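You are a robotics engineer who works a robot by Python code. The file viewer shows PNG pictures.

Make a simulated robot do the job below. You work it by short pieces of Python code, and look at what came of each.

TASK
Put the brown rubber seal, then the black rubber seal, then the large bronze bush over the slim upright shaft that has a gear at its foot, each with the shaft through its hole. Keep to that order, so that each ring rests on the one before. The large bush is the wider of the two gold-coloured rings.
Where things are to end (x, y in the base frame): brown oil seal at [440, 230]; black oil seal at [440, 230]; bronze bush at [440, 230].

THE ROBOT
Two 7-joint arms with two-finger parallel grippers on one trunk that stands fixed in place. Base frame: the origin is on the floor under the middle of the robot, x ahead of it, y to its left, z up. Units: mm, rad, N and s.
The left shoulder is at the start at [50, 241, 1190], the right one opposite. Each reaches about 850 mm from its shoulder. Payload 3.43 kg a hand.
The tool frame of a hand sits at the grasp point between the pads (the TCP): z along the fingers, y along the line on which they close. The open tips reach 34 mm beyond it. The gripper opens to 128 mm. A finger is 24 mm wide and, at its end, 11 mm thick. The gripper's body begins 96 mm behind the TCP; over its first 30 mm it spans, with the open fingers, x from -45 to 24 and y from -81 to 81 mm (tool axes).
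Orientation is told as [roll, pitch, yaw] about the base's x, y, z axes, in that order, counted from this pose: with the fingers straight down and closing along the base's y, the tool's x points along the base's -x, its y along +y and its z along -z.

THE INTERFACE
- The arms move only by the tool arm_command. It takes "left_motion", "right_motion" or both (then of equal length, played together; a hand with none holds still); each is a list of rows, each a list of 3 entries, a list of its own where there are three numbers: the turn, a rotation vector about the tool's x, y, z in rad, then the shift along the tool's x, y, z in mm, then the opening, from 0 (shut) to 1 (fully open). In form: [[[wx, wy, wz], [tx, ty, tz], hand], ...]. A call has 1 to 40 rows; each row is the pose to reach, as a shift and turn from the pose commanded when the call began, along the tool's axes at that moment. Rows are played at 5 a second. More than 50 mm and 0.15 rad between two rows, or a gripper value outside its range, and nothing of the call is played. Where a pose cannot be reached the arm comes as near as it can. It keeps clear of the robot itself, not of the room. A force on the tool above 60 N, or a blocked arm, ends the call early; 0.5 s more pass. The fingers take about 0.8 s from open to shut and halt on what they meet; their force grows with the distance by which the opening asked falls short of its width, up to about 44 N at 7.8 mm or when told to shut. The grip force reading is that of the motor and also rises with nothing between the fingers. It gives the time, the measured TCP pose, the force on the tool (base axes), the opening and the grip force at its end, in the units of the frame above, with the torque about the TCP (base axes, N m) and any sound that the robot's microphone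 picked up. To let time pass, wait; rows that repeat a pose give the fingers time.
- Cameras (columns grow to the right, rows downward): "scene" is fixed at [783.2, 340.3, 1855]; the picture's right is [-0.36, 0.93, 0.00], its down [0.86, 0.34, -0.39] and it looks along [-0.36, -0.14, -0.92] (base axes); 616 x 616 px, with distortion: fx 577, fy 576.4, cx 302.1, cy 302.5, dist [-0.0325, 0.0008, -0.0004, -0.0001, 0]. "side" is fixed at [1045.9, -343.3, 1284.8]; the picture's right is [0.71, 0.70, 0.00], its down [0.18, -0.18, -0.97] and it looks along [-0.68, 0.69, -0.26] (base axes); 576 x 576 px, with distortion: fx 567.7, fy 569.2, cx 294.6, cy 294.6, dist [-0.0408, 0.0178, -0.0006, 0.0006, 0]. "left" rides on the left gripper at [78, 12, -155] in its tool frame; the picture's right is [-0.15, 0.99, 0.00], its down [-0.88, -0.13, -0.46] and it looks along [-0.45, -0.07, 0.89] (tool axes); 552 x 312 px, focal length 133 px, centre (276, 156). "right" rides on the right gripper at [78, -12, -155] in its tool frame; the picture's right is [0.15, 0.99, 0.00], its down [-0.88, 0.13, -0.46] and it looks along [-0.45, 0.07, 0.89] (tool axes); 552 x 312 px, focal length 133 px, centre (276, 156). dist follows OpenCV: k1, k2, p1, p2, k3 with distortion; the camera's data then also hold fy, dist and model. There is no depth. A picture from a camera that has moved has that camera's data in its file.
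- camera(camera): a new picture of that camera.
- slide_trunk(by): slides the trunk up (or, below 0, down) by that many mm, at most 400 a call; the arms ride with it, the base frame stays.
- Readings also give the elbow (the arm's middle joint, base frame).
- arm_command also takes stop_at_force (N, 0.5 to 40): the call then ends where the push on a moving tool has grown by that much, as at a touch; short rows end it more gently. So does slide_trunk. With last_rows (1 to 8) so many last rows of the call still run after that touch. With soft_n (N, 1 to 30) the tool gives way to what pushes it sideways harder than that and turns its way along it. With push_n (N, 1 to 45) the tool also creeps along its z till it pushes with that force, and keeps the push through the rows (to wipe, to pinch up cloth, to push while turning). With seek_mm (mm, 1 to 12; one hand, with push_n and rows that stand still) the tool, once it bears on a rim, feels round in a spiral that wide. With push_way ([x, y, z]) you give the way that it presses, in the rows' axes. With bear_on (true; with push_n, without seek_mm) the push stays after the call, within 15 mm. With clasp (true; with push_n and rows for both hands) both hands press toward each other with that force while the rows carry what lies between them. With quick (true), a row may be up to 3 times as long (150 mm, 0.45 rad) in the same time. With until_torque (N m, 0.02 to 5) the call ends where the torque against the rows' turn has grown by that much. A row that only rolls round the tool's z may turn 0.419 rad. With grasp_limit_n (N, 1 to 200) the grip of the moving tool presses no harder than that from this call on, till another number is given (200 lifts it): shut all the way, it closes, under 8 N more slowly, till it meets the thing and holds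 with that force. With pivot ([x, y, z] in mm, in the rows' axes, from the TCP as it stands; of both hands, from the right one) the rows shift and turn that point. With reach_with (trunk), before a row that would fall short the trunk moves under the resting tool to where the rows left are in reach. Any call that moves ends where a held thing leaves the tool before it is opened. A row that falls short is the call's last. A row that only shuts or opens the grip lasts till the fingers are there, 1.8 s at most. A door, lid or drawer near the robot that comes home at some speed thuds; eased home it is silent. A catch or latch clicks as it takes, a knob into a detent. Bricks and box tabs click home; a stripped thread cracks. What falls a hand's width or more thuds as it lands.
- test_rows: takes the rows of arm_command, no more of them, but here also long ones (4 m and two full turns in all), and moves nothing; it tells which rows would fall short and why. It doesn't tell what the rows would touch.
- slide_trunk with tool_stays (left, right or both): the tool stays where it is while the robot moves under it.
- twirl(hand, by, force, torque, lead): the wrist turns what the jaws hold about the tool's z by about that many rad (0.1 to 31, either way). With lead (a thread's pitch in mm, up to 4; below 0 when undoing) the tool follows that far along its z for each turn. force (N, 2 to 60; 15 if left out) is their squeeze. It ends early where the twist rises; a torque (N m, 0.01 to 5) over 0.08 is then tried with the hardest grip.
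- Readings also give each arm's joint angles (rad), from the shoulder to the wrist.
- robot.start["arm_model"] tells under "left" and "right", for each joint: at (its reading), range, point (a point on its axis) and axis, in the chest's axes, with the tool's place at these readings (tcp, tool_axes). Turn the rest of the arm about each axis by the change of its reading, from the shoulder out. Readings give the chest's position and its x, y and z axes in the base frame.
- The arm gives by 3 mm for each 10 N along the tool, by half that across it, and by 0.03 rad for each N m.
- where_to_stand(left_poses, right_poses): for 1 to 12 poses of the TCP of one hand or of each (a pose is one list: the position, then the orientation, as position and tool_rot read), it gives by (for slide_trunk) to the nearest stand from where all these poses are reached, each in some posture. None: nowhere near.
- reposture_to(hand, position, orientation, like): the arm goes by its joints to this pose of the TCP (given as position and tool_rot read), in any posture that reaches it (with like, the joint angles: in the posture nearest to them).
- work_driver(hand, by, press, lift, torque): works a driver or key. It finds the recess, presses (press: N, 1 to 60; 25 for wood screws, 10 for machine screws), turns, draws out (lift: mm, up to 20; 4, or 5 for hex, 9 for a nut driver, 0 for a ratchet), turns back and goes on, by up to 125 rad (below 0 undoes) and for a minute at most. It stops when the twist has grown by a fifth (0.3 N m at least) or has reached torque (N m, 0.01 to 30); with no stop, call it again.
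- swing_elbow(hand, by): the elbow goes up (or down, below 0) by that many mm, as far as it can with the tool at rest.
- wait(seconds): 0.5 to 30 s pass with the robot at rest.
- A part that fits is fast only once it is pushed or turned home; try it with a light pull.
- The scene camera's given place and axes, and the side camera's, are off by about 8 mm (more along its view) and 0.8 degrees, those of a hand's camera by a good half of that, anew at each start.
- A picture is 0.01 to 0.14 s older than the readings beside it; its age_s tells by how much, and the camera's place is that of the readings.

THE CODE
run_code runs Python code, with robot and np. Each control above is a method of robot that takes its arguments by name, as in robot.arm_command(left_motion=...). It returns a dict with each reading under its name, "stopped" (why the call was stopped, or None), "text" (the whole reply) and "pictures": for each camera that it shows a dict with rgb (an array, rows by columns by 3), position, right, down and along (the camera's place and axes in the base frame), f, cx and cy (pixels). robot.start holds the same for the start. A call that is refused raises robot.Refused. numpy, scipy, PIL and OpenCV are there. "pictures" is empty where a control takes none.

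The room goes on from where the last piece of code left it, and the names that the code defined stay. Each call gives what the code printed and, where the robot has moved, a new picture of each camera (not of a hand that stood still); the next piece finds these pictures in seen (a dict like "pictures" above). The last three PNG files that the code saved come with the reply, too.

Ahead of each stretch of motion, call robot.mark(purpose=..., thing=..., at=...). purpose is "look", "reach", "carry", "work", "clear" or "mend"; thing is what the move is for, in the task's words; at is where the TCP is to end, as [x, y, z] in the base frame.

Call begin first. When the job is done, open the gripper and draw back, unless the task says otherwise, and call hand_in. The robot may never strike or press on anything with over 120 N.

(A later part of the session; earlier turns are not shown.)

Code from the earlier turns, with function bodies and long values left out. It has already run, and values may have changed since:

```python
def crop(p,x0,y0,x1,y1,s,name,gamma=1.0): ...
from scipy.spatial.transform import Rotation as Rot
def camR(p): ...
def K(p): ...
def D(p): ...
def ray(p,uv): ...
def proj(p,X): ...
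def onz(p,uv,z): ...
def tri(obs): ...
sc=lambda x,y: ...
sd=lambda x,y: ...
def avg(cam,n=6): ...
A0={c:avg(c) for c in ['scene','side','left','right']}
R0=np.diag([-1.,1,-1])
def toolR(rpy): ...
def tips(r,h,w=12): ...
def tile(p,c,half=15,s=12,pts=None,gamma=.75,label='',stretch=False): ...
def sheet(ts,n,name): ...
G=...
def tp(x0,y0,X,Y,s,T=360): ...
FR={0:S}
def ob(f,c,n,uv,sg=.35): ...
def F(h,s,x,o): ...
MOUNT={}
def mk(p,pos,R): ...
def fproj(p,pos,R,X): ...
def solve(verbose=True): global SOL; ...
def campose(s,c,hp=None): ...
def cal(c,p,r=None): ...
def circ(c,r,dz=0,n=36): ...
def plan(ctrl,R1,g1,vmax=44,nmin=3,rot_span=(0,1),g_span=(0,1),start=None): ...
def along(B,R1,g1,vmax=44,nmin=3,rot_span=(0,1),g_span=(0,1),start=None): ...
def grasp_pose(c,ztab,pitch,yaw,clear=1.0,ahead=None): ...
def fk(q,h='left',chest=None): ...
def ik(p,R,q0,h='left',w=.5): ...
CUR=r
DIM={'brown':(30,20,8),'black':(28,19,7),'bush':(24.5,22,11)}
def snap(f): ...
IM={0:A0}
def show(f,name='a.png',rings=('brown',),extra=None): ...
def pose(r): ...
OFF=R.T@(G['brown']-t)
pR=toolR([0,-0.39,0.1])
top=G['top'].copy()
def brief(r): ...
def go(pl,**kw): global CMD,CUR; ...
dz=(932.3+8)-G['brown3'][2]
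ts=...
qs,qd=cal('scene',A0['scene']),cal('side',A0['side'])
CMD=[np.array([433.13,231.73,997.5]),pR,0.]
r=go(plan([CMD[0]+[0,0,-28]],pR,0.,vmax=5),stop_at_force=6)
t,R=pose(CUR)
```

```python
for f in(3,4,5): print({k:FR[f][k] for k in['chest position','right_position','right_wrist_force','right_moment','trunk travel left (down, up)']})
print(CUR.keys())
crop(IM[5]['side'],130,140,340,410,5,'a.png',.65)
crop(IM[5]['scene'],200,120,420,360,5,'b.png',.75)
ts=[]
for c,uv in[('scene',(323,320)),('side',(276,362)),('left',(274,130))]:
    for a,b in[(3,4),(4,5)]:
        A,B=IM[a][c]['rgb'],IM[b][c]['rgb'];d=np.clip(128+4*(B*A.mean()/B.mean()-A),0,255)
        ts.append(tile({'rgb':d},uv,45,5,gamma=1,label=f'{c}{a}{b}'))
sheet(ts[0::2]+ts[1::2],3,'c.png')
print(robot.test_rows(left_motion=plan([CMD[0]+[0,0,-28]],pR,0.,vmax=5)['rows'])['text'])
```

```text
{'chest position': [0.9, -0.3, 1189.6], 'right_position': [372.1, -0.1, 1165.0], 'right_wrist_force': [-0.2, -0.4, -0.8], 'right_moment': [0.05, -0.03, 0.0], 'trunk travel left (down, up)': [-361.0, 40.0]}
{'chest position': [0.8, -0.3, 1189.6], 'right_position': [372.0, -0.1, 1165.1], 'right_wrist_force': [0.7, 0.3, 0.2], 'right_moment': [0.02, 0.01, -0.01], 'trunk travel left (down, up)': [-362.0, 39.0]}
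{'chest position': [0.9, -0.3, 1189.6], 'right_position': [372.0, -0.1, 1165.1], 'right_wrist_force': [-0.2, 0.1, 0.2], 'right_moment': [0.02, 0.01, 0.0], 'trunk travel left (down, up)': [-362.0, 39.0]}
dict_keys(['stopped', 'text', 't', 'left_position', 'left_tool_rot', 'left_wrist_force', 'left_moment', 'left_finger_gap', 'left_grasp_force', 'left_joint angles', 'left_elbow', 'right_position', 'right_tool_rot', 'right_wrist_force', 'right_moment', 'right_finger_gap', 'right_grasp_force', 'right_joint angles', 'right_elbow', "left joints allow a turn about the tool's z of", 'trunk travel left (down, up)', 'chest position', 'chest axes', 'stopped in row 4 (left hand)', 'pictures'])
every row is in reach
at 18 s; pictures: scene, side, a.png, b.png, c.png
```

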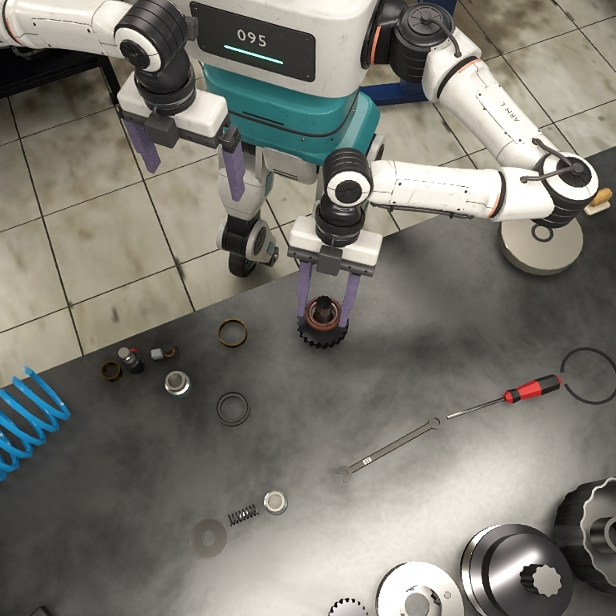

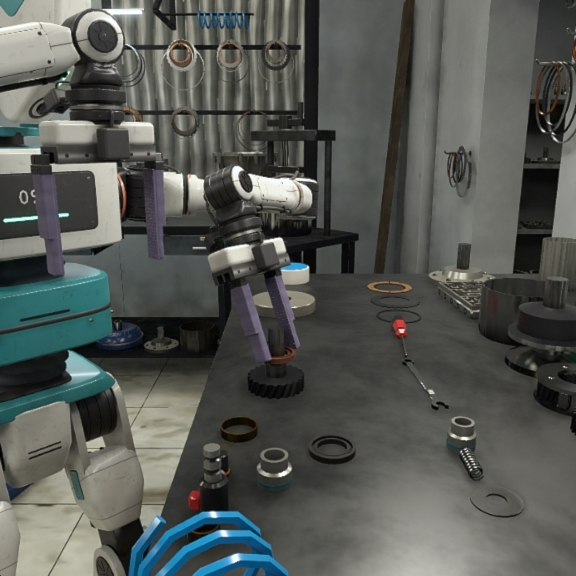

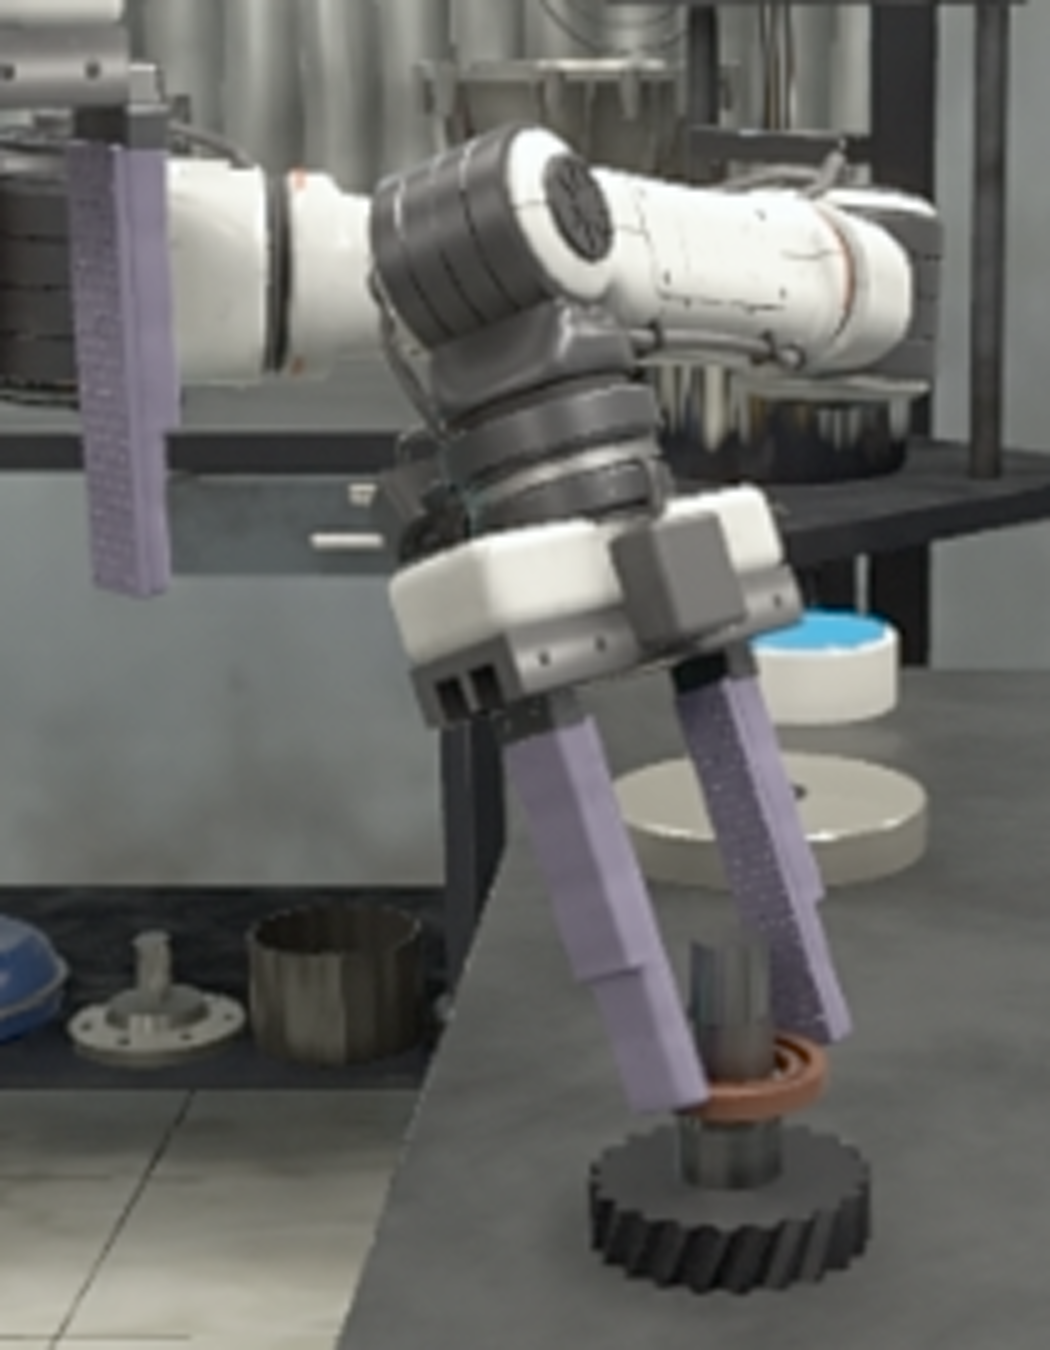

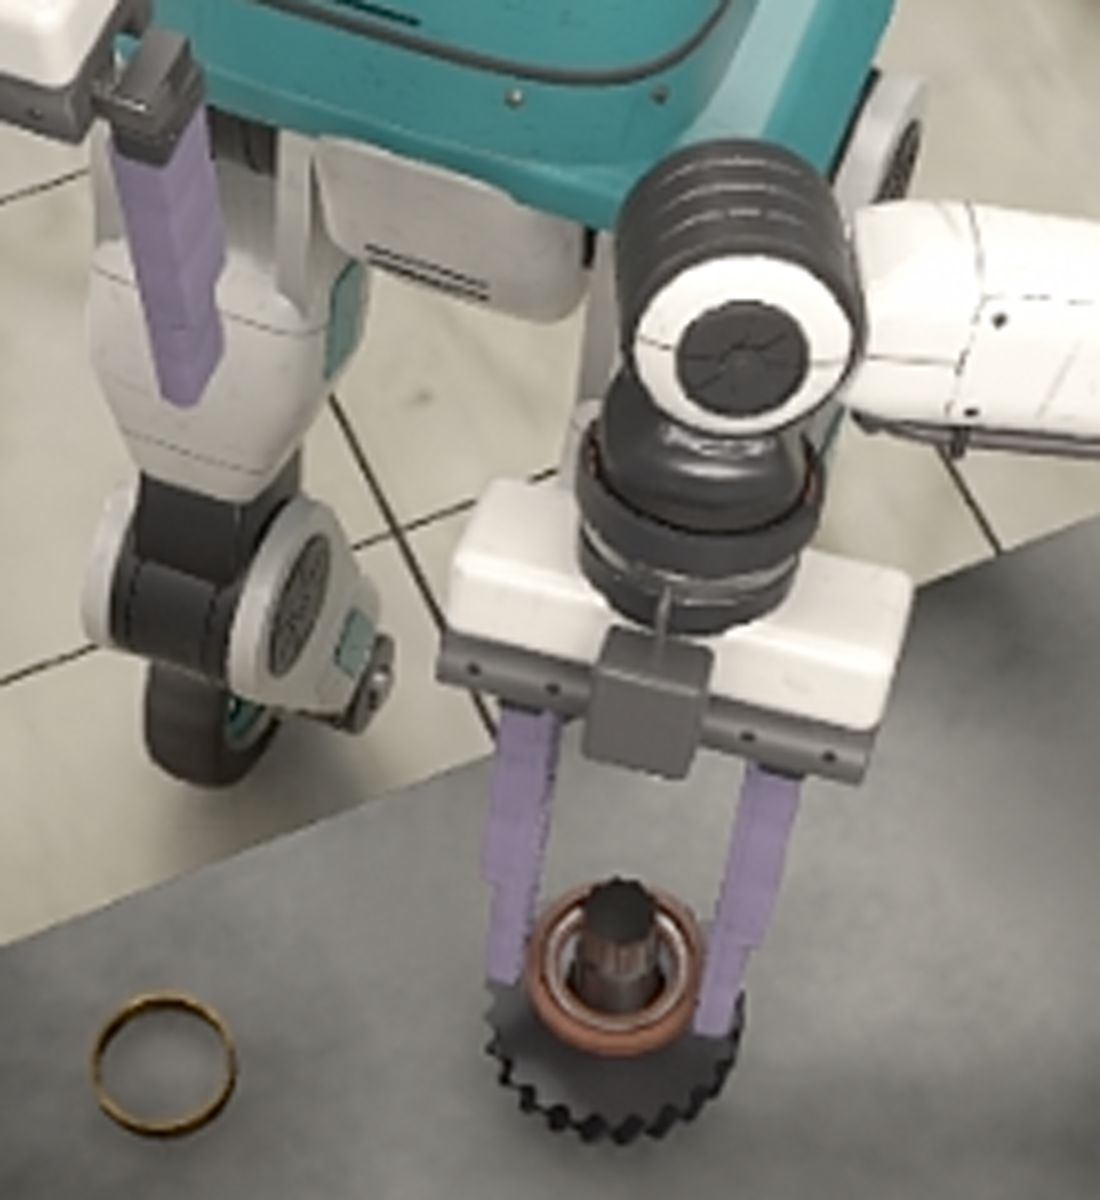

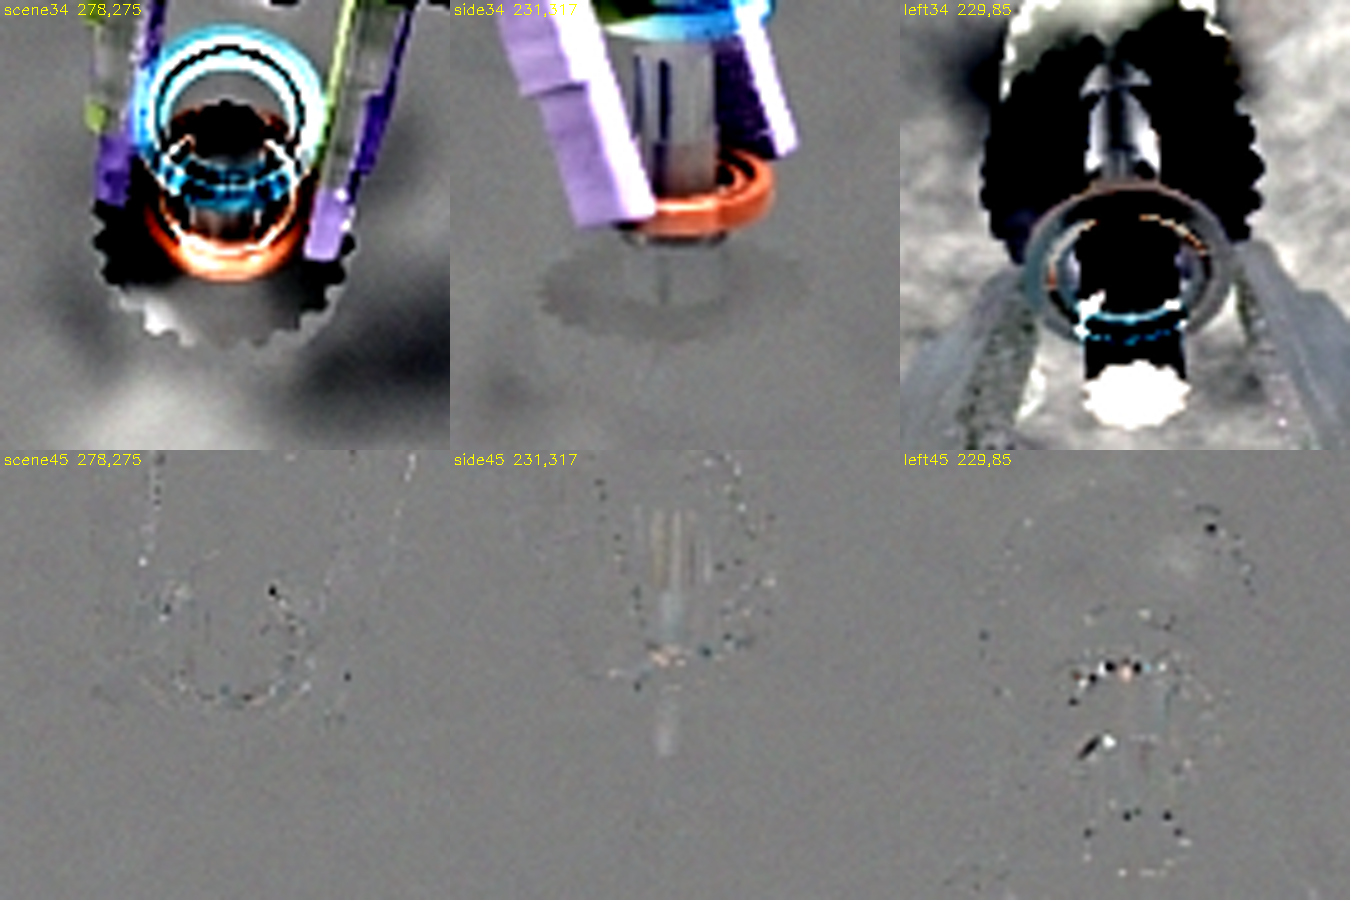

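```python
robot.mark(purpose='clear',thing='brown rubber seal',at=CUR['left_position'])
CMD=[np.array([433.13,231.73,997.4]),pR,0.]
r=go(dict(rows=[[[0,0,0],[0,0,0],78/128]],end=[CMD[0],CMD[1],78/128]))
snap(6)
def close(fs,name='a.png'):
    ts=[]
    for f in fs: ts+=[tile(IM[f]['scene'],(323,318),30,8,stretch=True),tile(IM[f]['side'],(276,360),30,8,stretch=True),tile(IM[f]['left'],(274,132),30,8,stretch=True)]
    sheet(ts,3,name)
close([5,6])
```

```text
t: 18.6
left_position: [432.6, 231.8, 997.4]
left_tool_rot: [-0.001, -0.389, 0.099]
left_wrist_force: [-0.1, 0.3, 0.8]
left_mean force: [-0.28, 0.11, 0.11]
left_moment: [-0.03, 0.01, 0.0]
left_finger_gap: 77.8
left_grasp_force: 0.0
left_joint angles: [1.443, 1.025, -1.332, 2.265, -1.916, 1.614, -1.843]
left_elbow: [230.5, 492.9, 1173.6]
left joints allow a turn about the tool's z of: [1.222, -5.061]
aim [433.13 231.73 997.4 ]
at 19 s; pictures: scene, left, side, a.png
```

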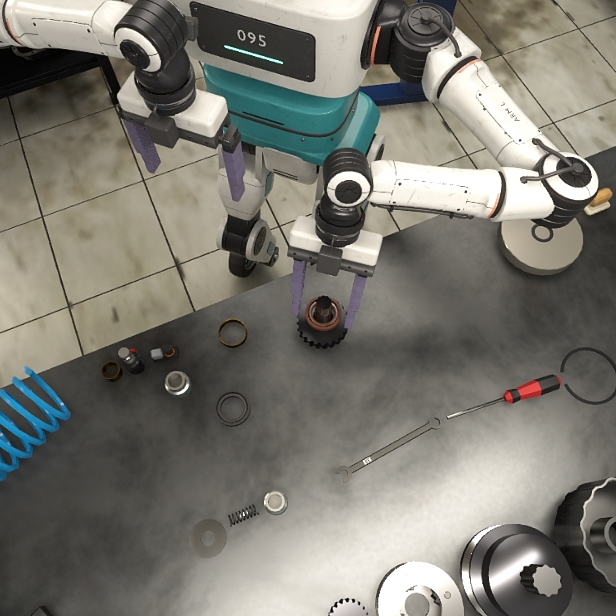

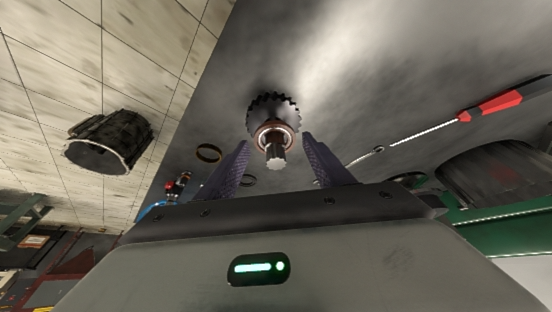

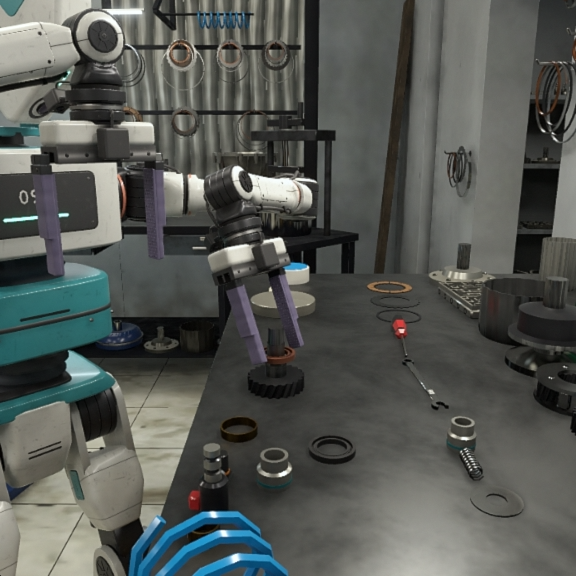

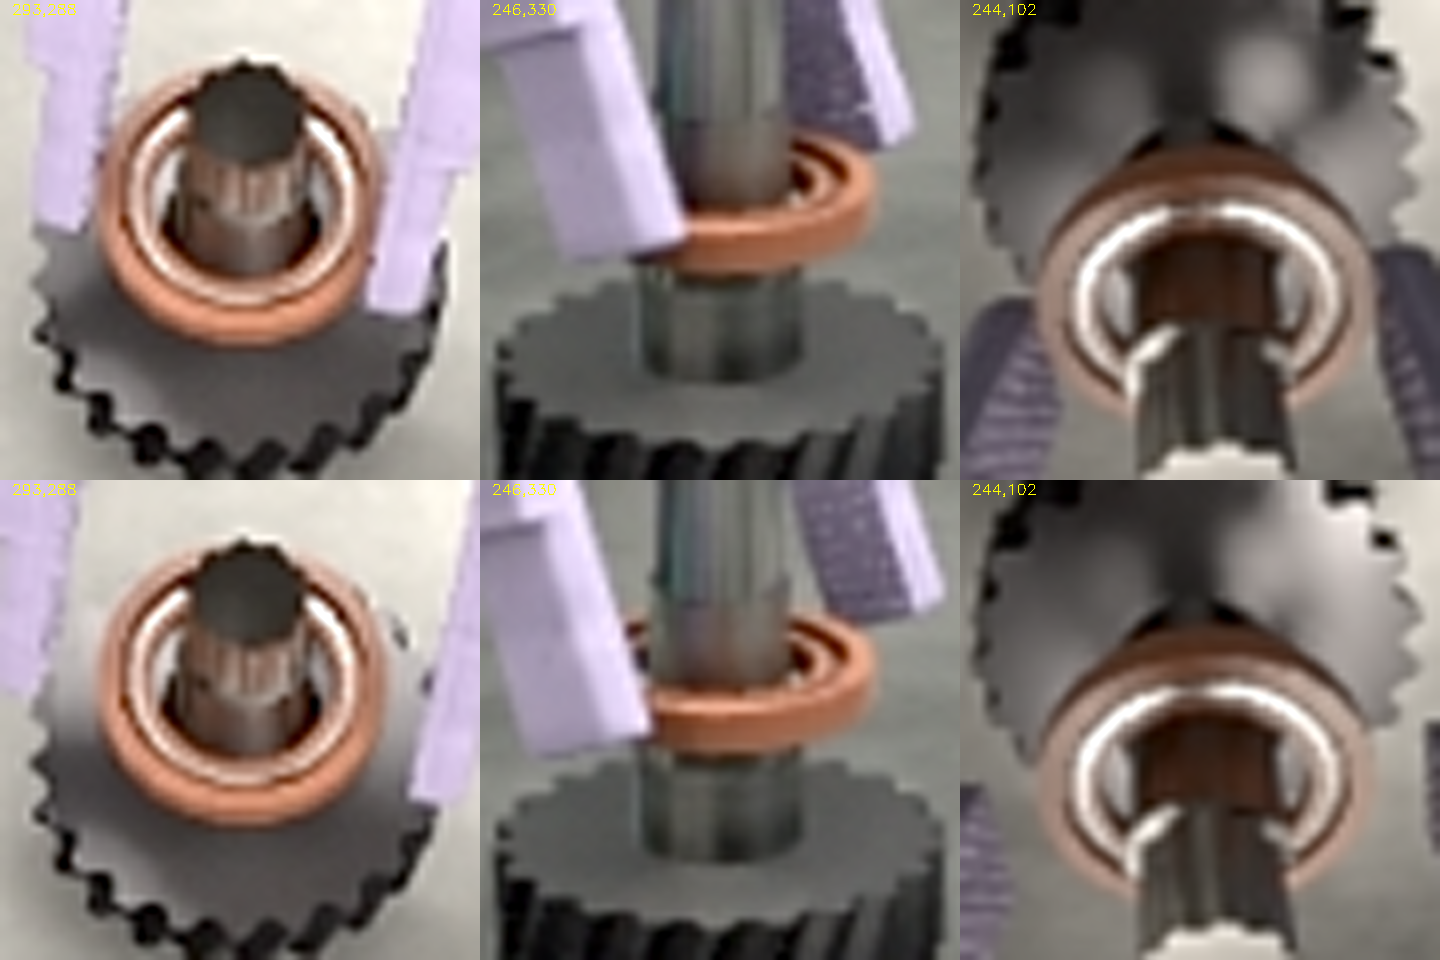

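```python
gp,gR=grasp_pose(G['black'],909.4,-0.18,-0.12,clear=1.0,ahead=5.5);bias=np.array([-0.2,0.5,0.6])
pre=gp+bias+[0,0,16]
pl=plan([CMD[0]+[15,2,95],pre+[-10,4,130],pre],gR,78/128,vmax=40,rot_span=(.15,.85));print(pl['way'])
tt=robot.test_rows(left_motion=pl['rows']+[[pl['rows'][-1][0],(CMD[1].T@(gp-CMD[0])).tolist(),78/128]])['text'];print(tt)
if 'would fall short' not in tt:
    robot.mark(purpose='reach',thing='black rubber seal',at=gp.round(1).tolist())
    go(pl);snap(7);show(7,rings=('black',),extra='fit1');close([7],'b.png')
```

```text
[[ 434.27  231.75 1003.22]
 [ 439.69  230.63 1018.6 ]
 [ 453.65  225.88 1038.33]
 [ 477.68  216.19 1055.13]
 [ 508.81  202.65 1064.  ]
 [ 542.7   187.33 1063.07]
 [ 574.93  172.46 1052.  ]
 [ 601.08  160.26 1032.06]
 [ 618.05  152.34 1007.46]
 [ 626.34  148.51  984.51]
 [ 629.23  147.22  968.44]
 [ 629.8   146.98  962.55]]
every row is in reach
t: 21.4
left_position: [628.4, 147.2, 960.8]
left_tool_rot: [0.002, -0.179, -0.12]
left_wrist_force: [-0.5, -0.3, -0.2]
left_moment: [-0.02, 0.0, 0.02]
left_finger_gap: 77.8
left_grasp_force: 0.0
left_joint angles: [1.48, 0.354, -1.384, 1.075, -1.82, 1.518, -2.559]
left_elbow: [347.0, 332.5, 1166.0]
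left joints allow a turn about the tool's z of: [0.349, -5.934]
aim [629.8  146.98 962.55]
at 21 s; pictures: scene, left, side, a.png, b.png
```

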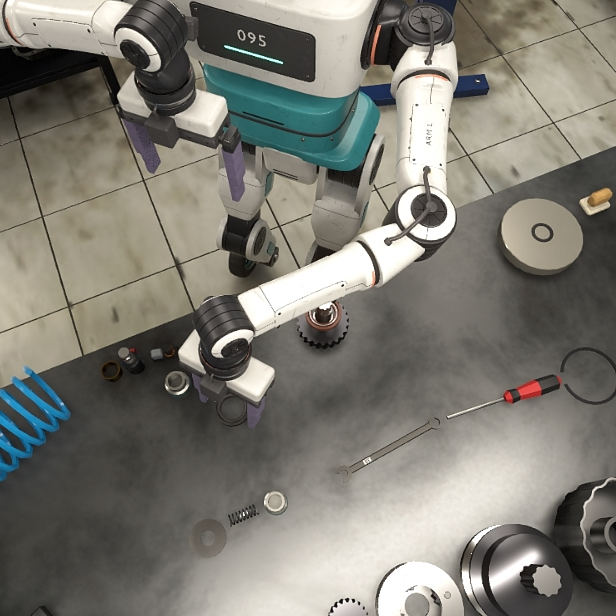

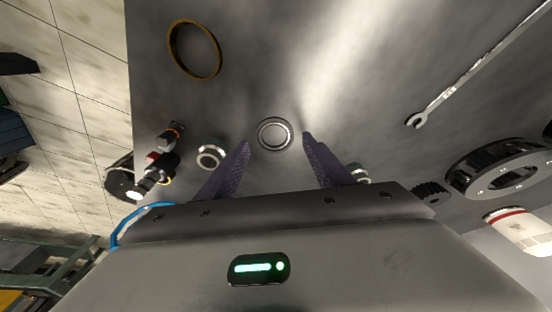

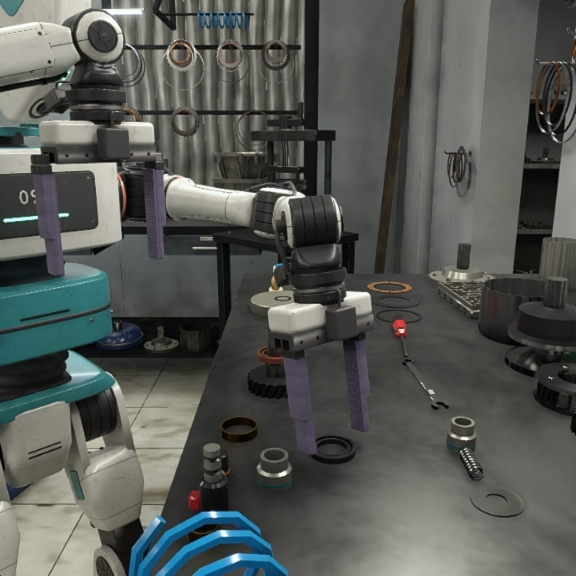

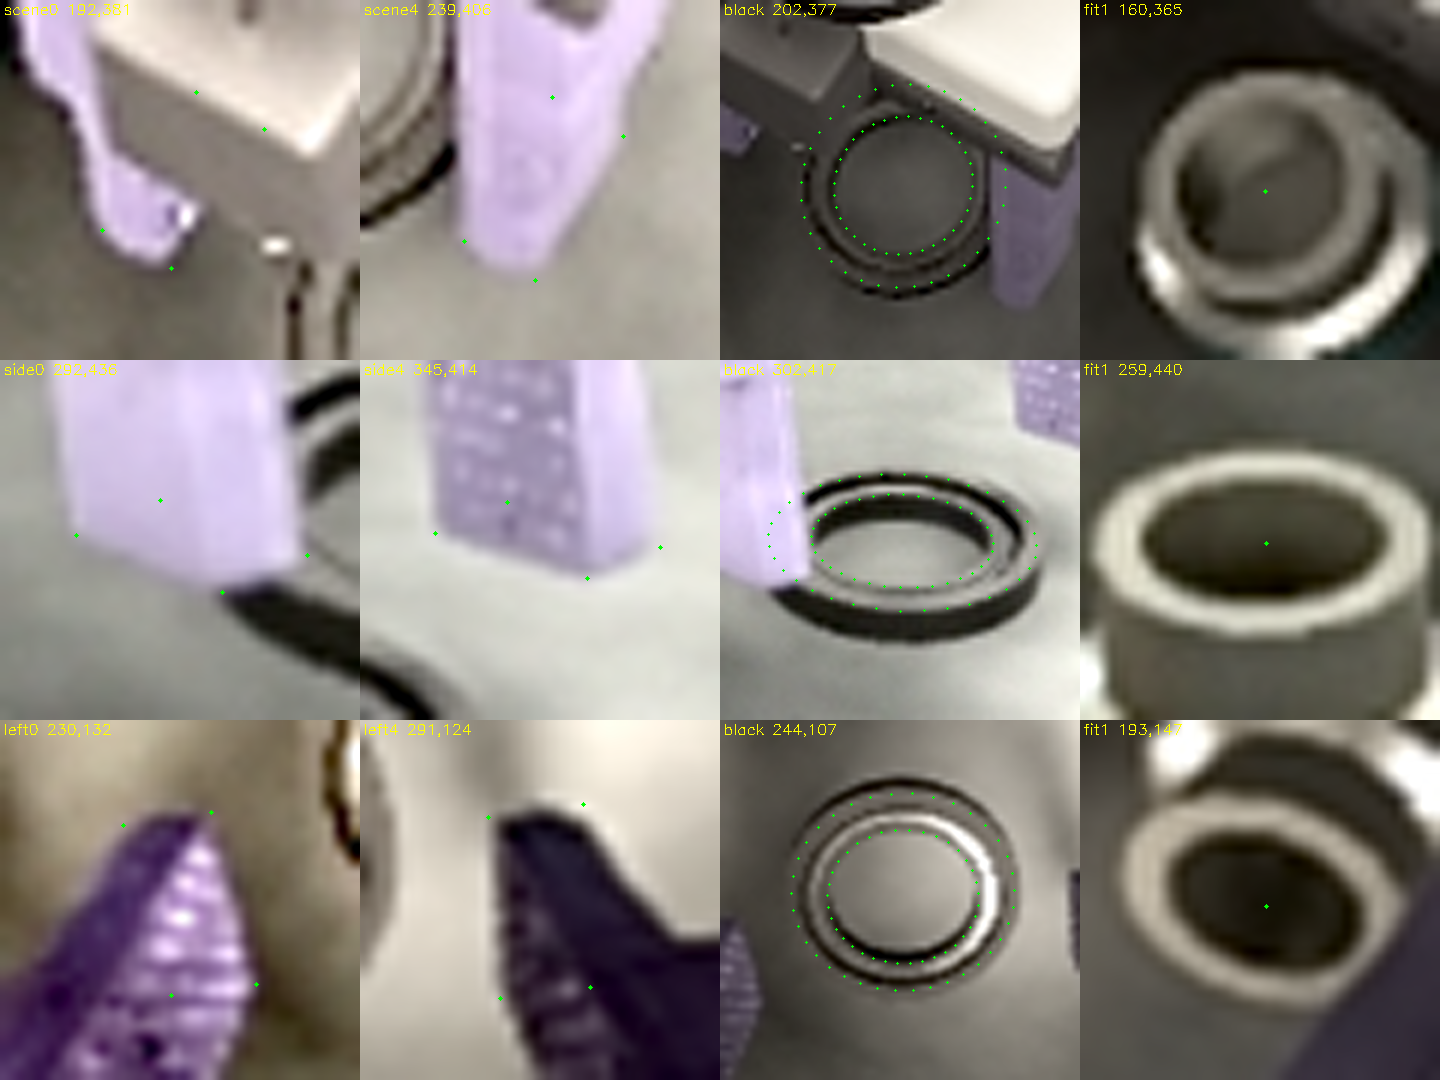

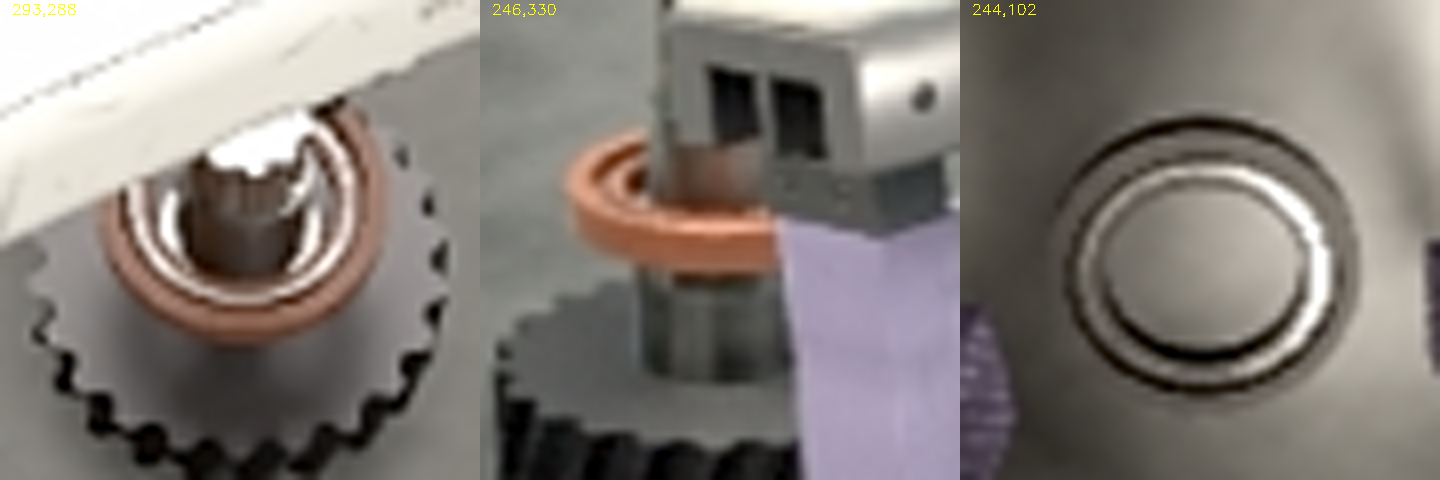

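```python
r=go(plan([CMD[0]+[1.0,-0.5,-14.7]],gR,78/128,nmin=4),stop_at_force=6)
if not r['stopped']:
    r=go(dict(rows=[[[0,0,0],[0,0,0],0.]],end=[CMD[0],CMD[1],0.]),grasp_limit_n=20)
snap(8);show(8,rings=('black',))
```

```text
t: 22.6
left_position: [630.2, 146.2, 946.0]
left_tool_rot: [0.002, -0.179, -0.12]
left_wrist_force: [0.3, -0.2, -0.3]
left_moment: [-0.03, -0.04, -0.01]
left_finger_gap: 77.8
left_grasp_force: 0.1
left_joint angles: [1.459, 0.349, -1.393, 1.065, -1.831, 1.492, -2.56]
left_elbow: [345.4, 330.5, 1160.9]
left joints allow a turn about the tool's z of: [0.349, -5.934]
aim [630.8  146.48 947.85]
t: 24.4
left_position: [630.3, 146.2, 945.8]
left_tool_rot: [0.002, -0.179, -0.12]
left_wrist_force: [0.4, -0.2, 0.1]
left_mean force: [0.23, -0.09, 0.04]
left_moment: [0.01, 0.02, -0.01]
left_finger_gap: 56.8
left_grasp_force: 17.4
left_joint angles: [1.459, 0.349, -1.393, 1.065, -1.831, 1.492, -2.56]
left_elbow: [345.4, 330.5, 1160.9]
left joints allow a turn about the tool's z of: [0.349, -5.934]
aim [630.8  146.48 947.85]
at 24 s; pictures: scene, left, side, a.png
```

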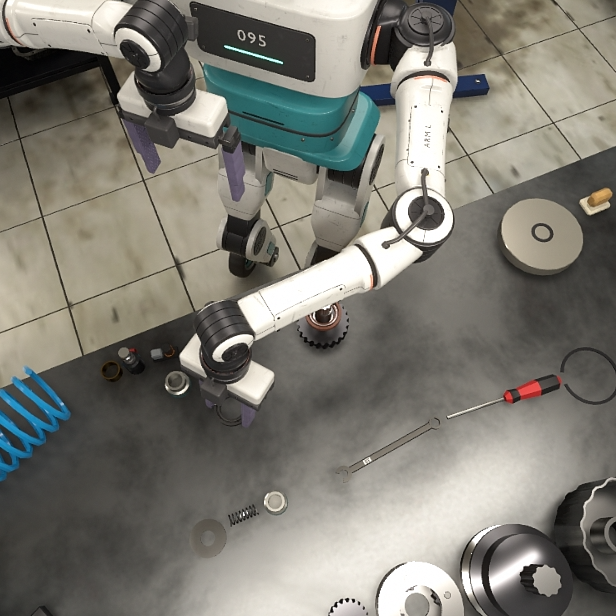

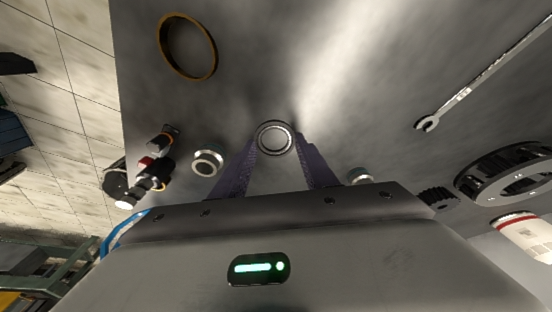

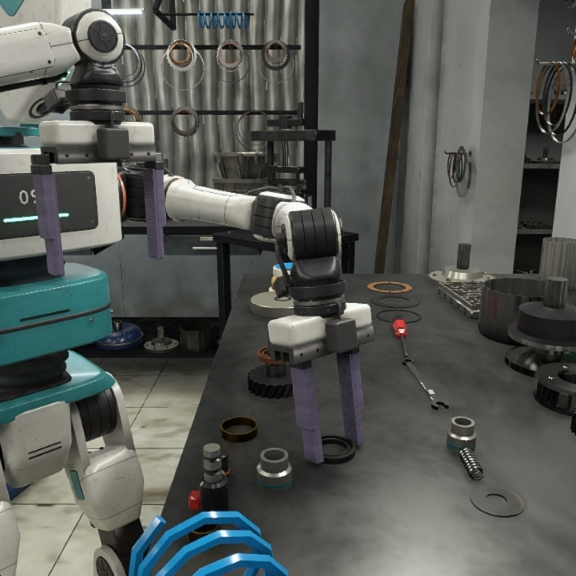

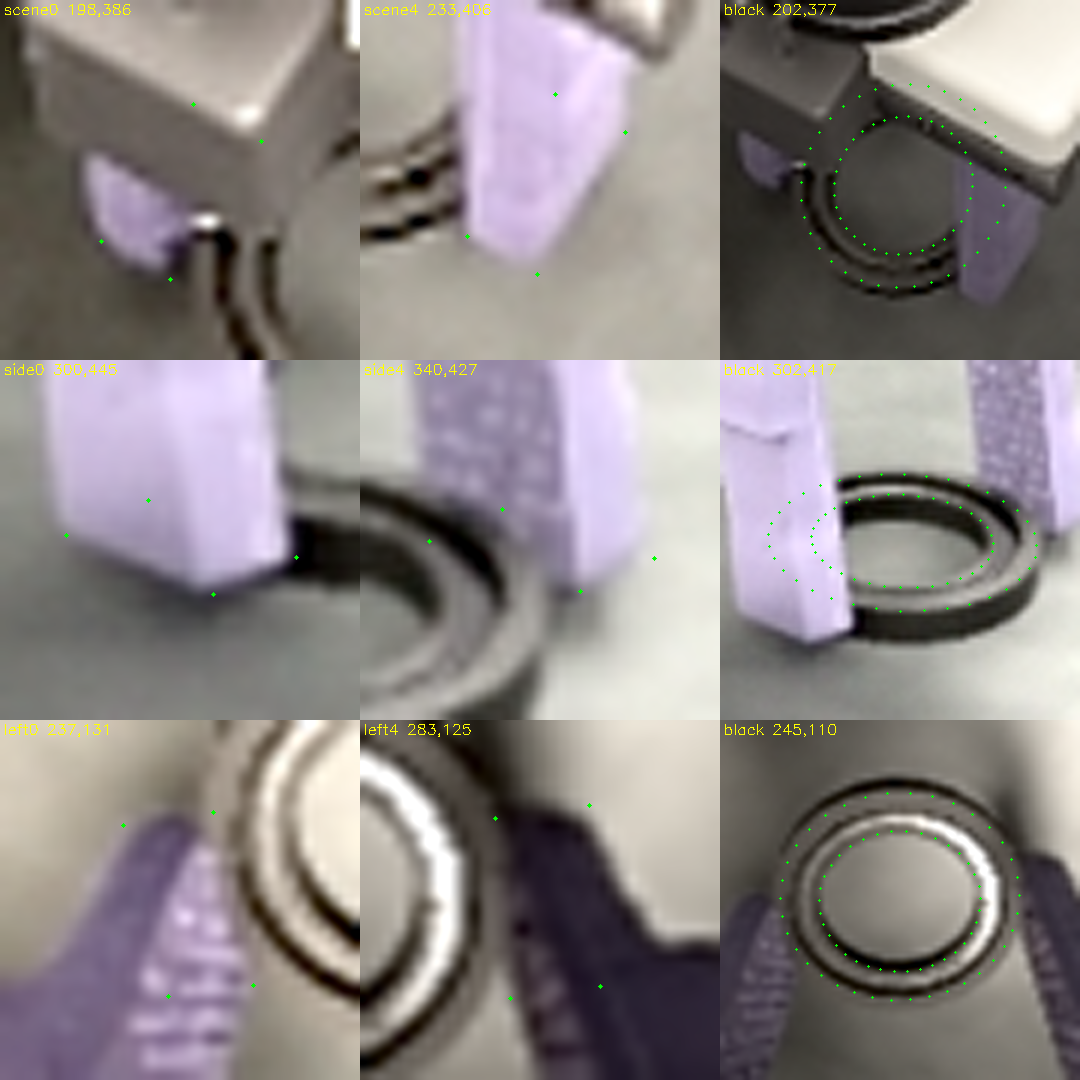

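```python
t,R=pose(CUR);OFF=R.T@(G['black']-t);OFF[1]=0;print(OFF)
pR=toolR([0,-0.18,0.0])
above=top+[0,0,7+12]-pR@OFF+[0,0.3,1.0]
final=np.array([top[0],top[1],968+7])-pR@OFF
pl=plan([CMD[0]+[-3,2,110],above+[50,-22,45],above],pR,0.,vmax=38,rot_span=(.15,.9));print(pl['way'])
tt=robot.test_rows(left_motion=pl['rows']+[[pl['rows'][-1][0],(CMD[1].T@(final-CMD[0])).tolist(),0]])['text'];print(tt)
if 'would fall short' not in tt:
    robot.mark(purpose='carry',thing='black rubber seal',at=final.round(1).tolist())
    go(pl)
    t,R=pose(CUR);G['black9']=t+R@OFF;print(G['black9'])
    DIM['black']=(29,19,7)
    snap(9);show(9,rings=('black9',),extra='top')
```

```text
[ 5.62  0.   29.64]
[[ 630.54  146.63  953.37]
 [ 628.56  147.6   968.48]
 [ 622.13  150.58  990.42]
 [ 608.73  156.67 1015.26]
 [ 587.88  166.05 1038.75]
 [ 561.34  177.93 1057.77]
 [ 531.87  191.08 1070.67]
 [ 502.44  204.17 1076.86]
 [ 476.04  215.89 1076.48]
 [ 455.59  224.94 1070.96]
 [ 443.2   230.41 1063.93]
 [ 439.14  232.2  1060.62]]
every row is in reach
t: 27.3
left_position: [438.8, 232.4, 1059.6]
left_tool_rot: [0.002, -0.18, -0.004]
left_wrist_force: [0.3, -0.2, -0.8]
left_moment: [0.01, -0.01, 0.02]
left_finger_gap: 56.8
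left_grasp_force: 16.6
left_joint angles: [1.637, 0.935, -1.3, 2.005, -1.555, 1.765, -2.082]
left_elbow: [247.9, 480.2, 1206.5]
left joints allow a turn about the tool's z of: [0.873, -5.061]
aim [ 439.14  232.2  1060.62]
[ 438.58  232.46 1029.43]
at 27 s; pictures: scene, left, side, a.png
```

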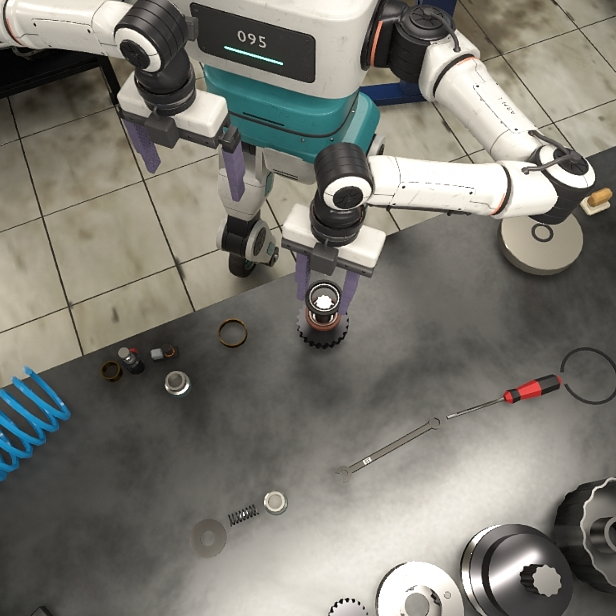

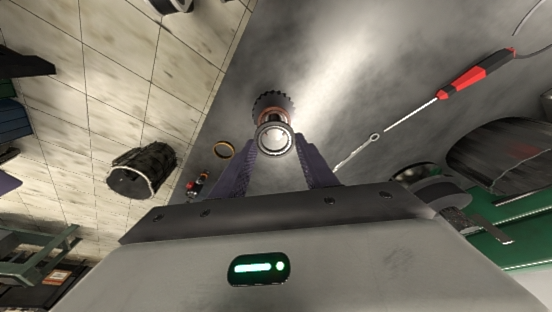

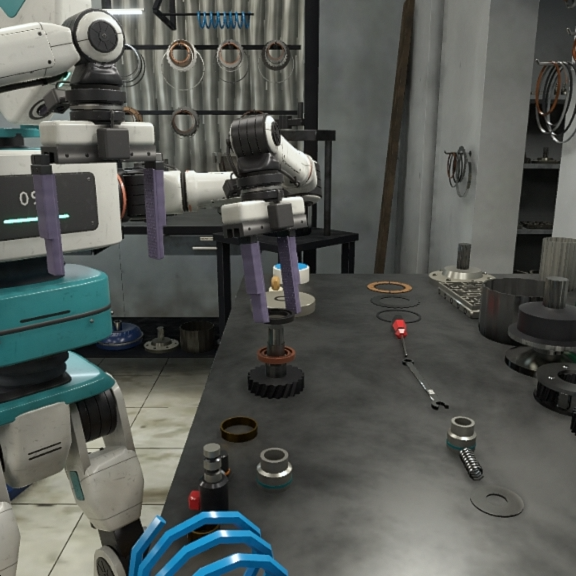

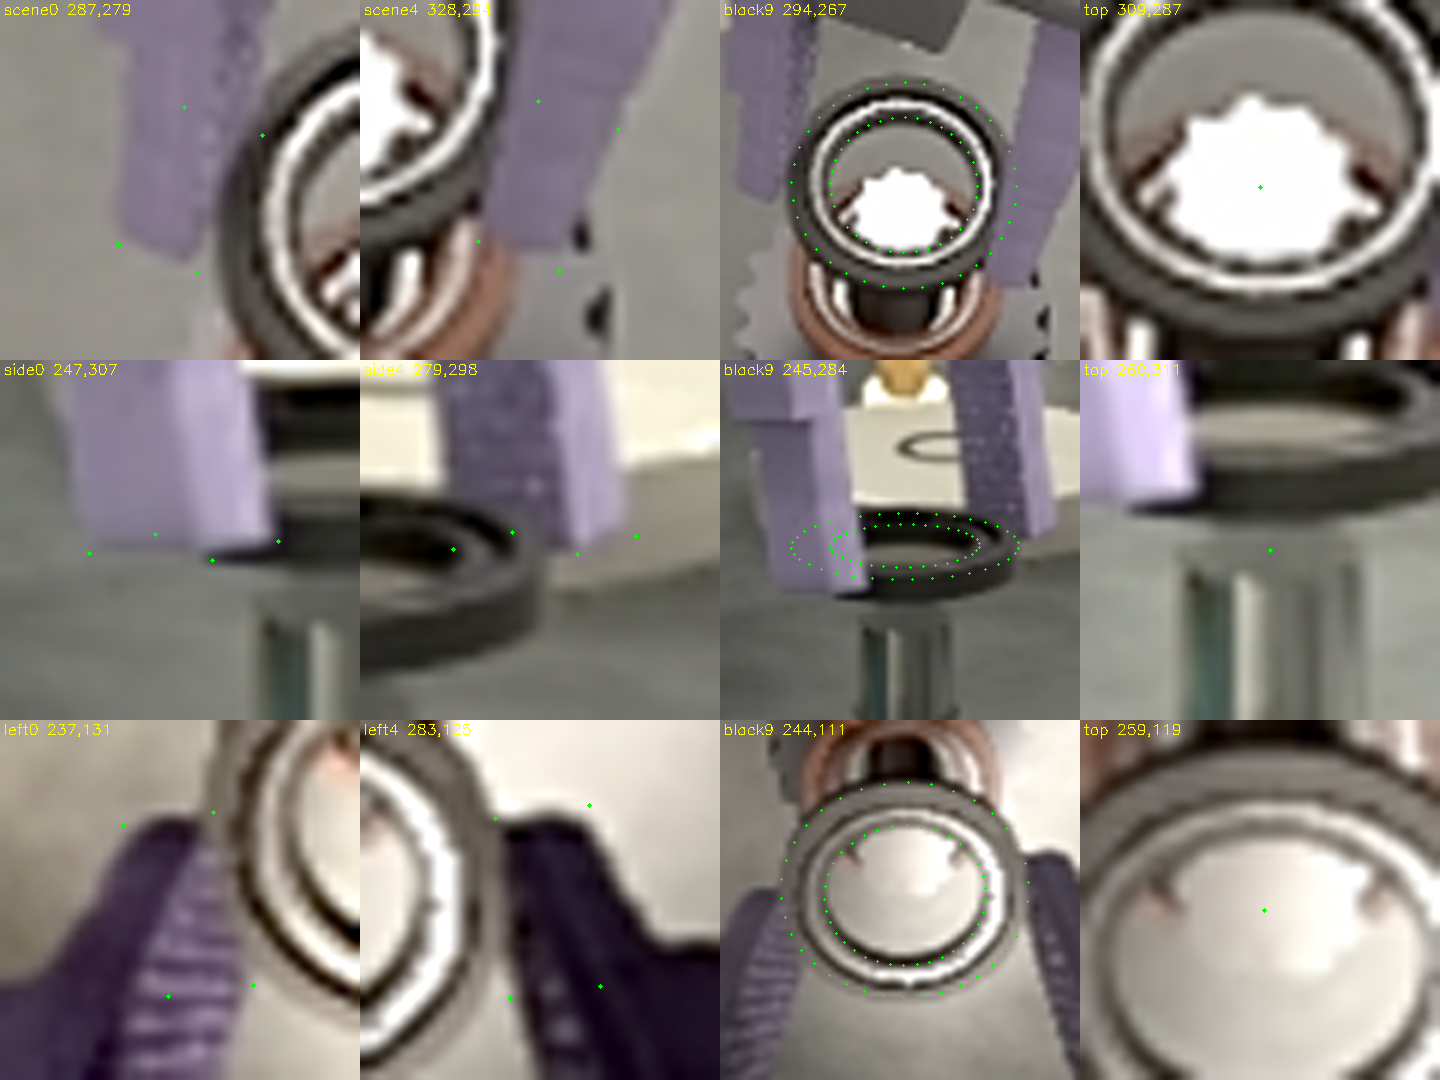

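```python
c0=CMD[0].copy()
r=go(plan([CMD[0]+[0.6,0.2,-61]],pR,0.,vmax=8),stop_at_force=12)
t,R=pose(CUR);G['black10']=t+R@OFF;print(G['black10'])
snap(10);close([9,10])
```

```text
t: 30.9
left_position: [438.3, 232.1, 1004.6]
left_tool_rot: [0.003, -0.181, -0.003]
left_wrist_force: [-0.3, 0.7, 0.3]
left_moment: [0.04, 0.01, 0.01]
left_finger_gap: 56.8
left_grasp_force: 17.4
left_joint angles: [1.525, 0.965, -1.351, 2.054, -1.672, 1.662, -2.075]
left_elbow: [242.8, 485.2, 1186.7]
left joints allow a turn about the tool's z of: [0.873, -5.061]
stopped in row 12 (left hand): the force on the tool changed by as much as was asked; the commanded pose now lies on the row's line, as far along as the tool got
aim [439.74 232.4  999.62]
[438.11 232.19 974.43]
at 31 s; pictures: scene, left, side, a.png
```

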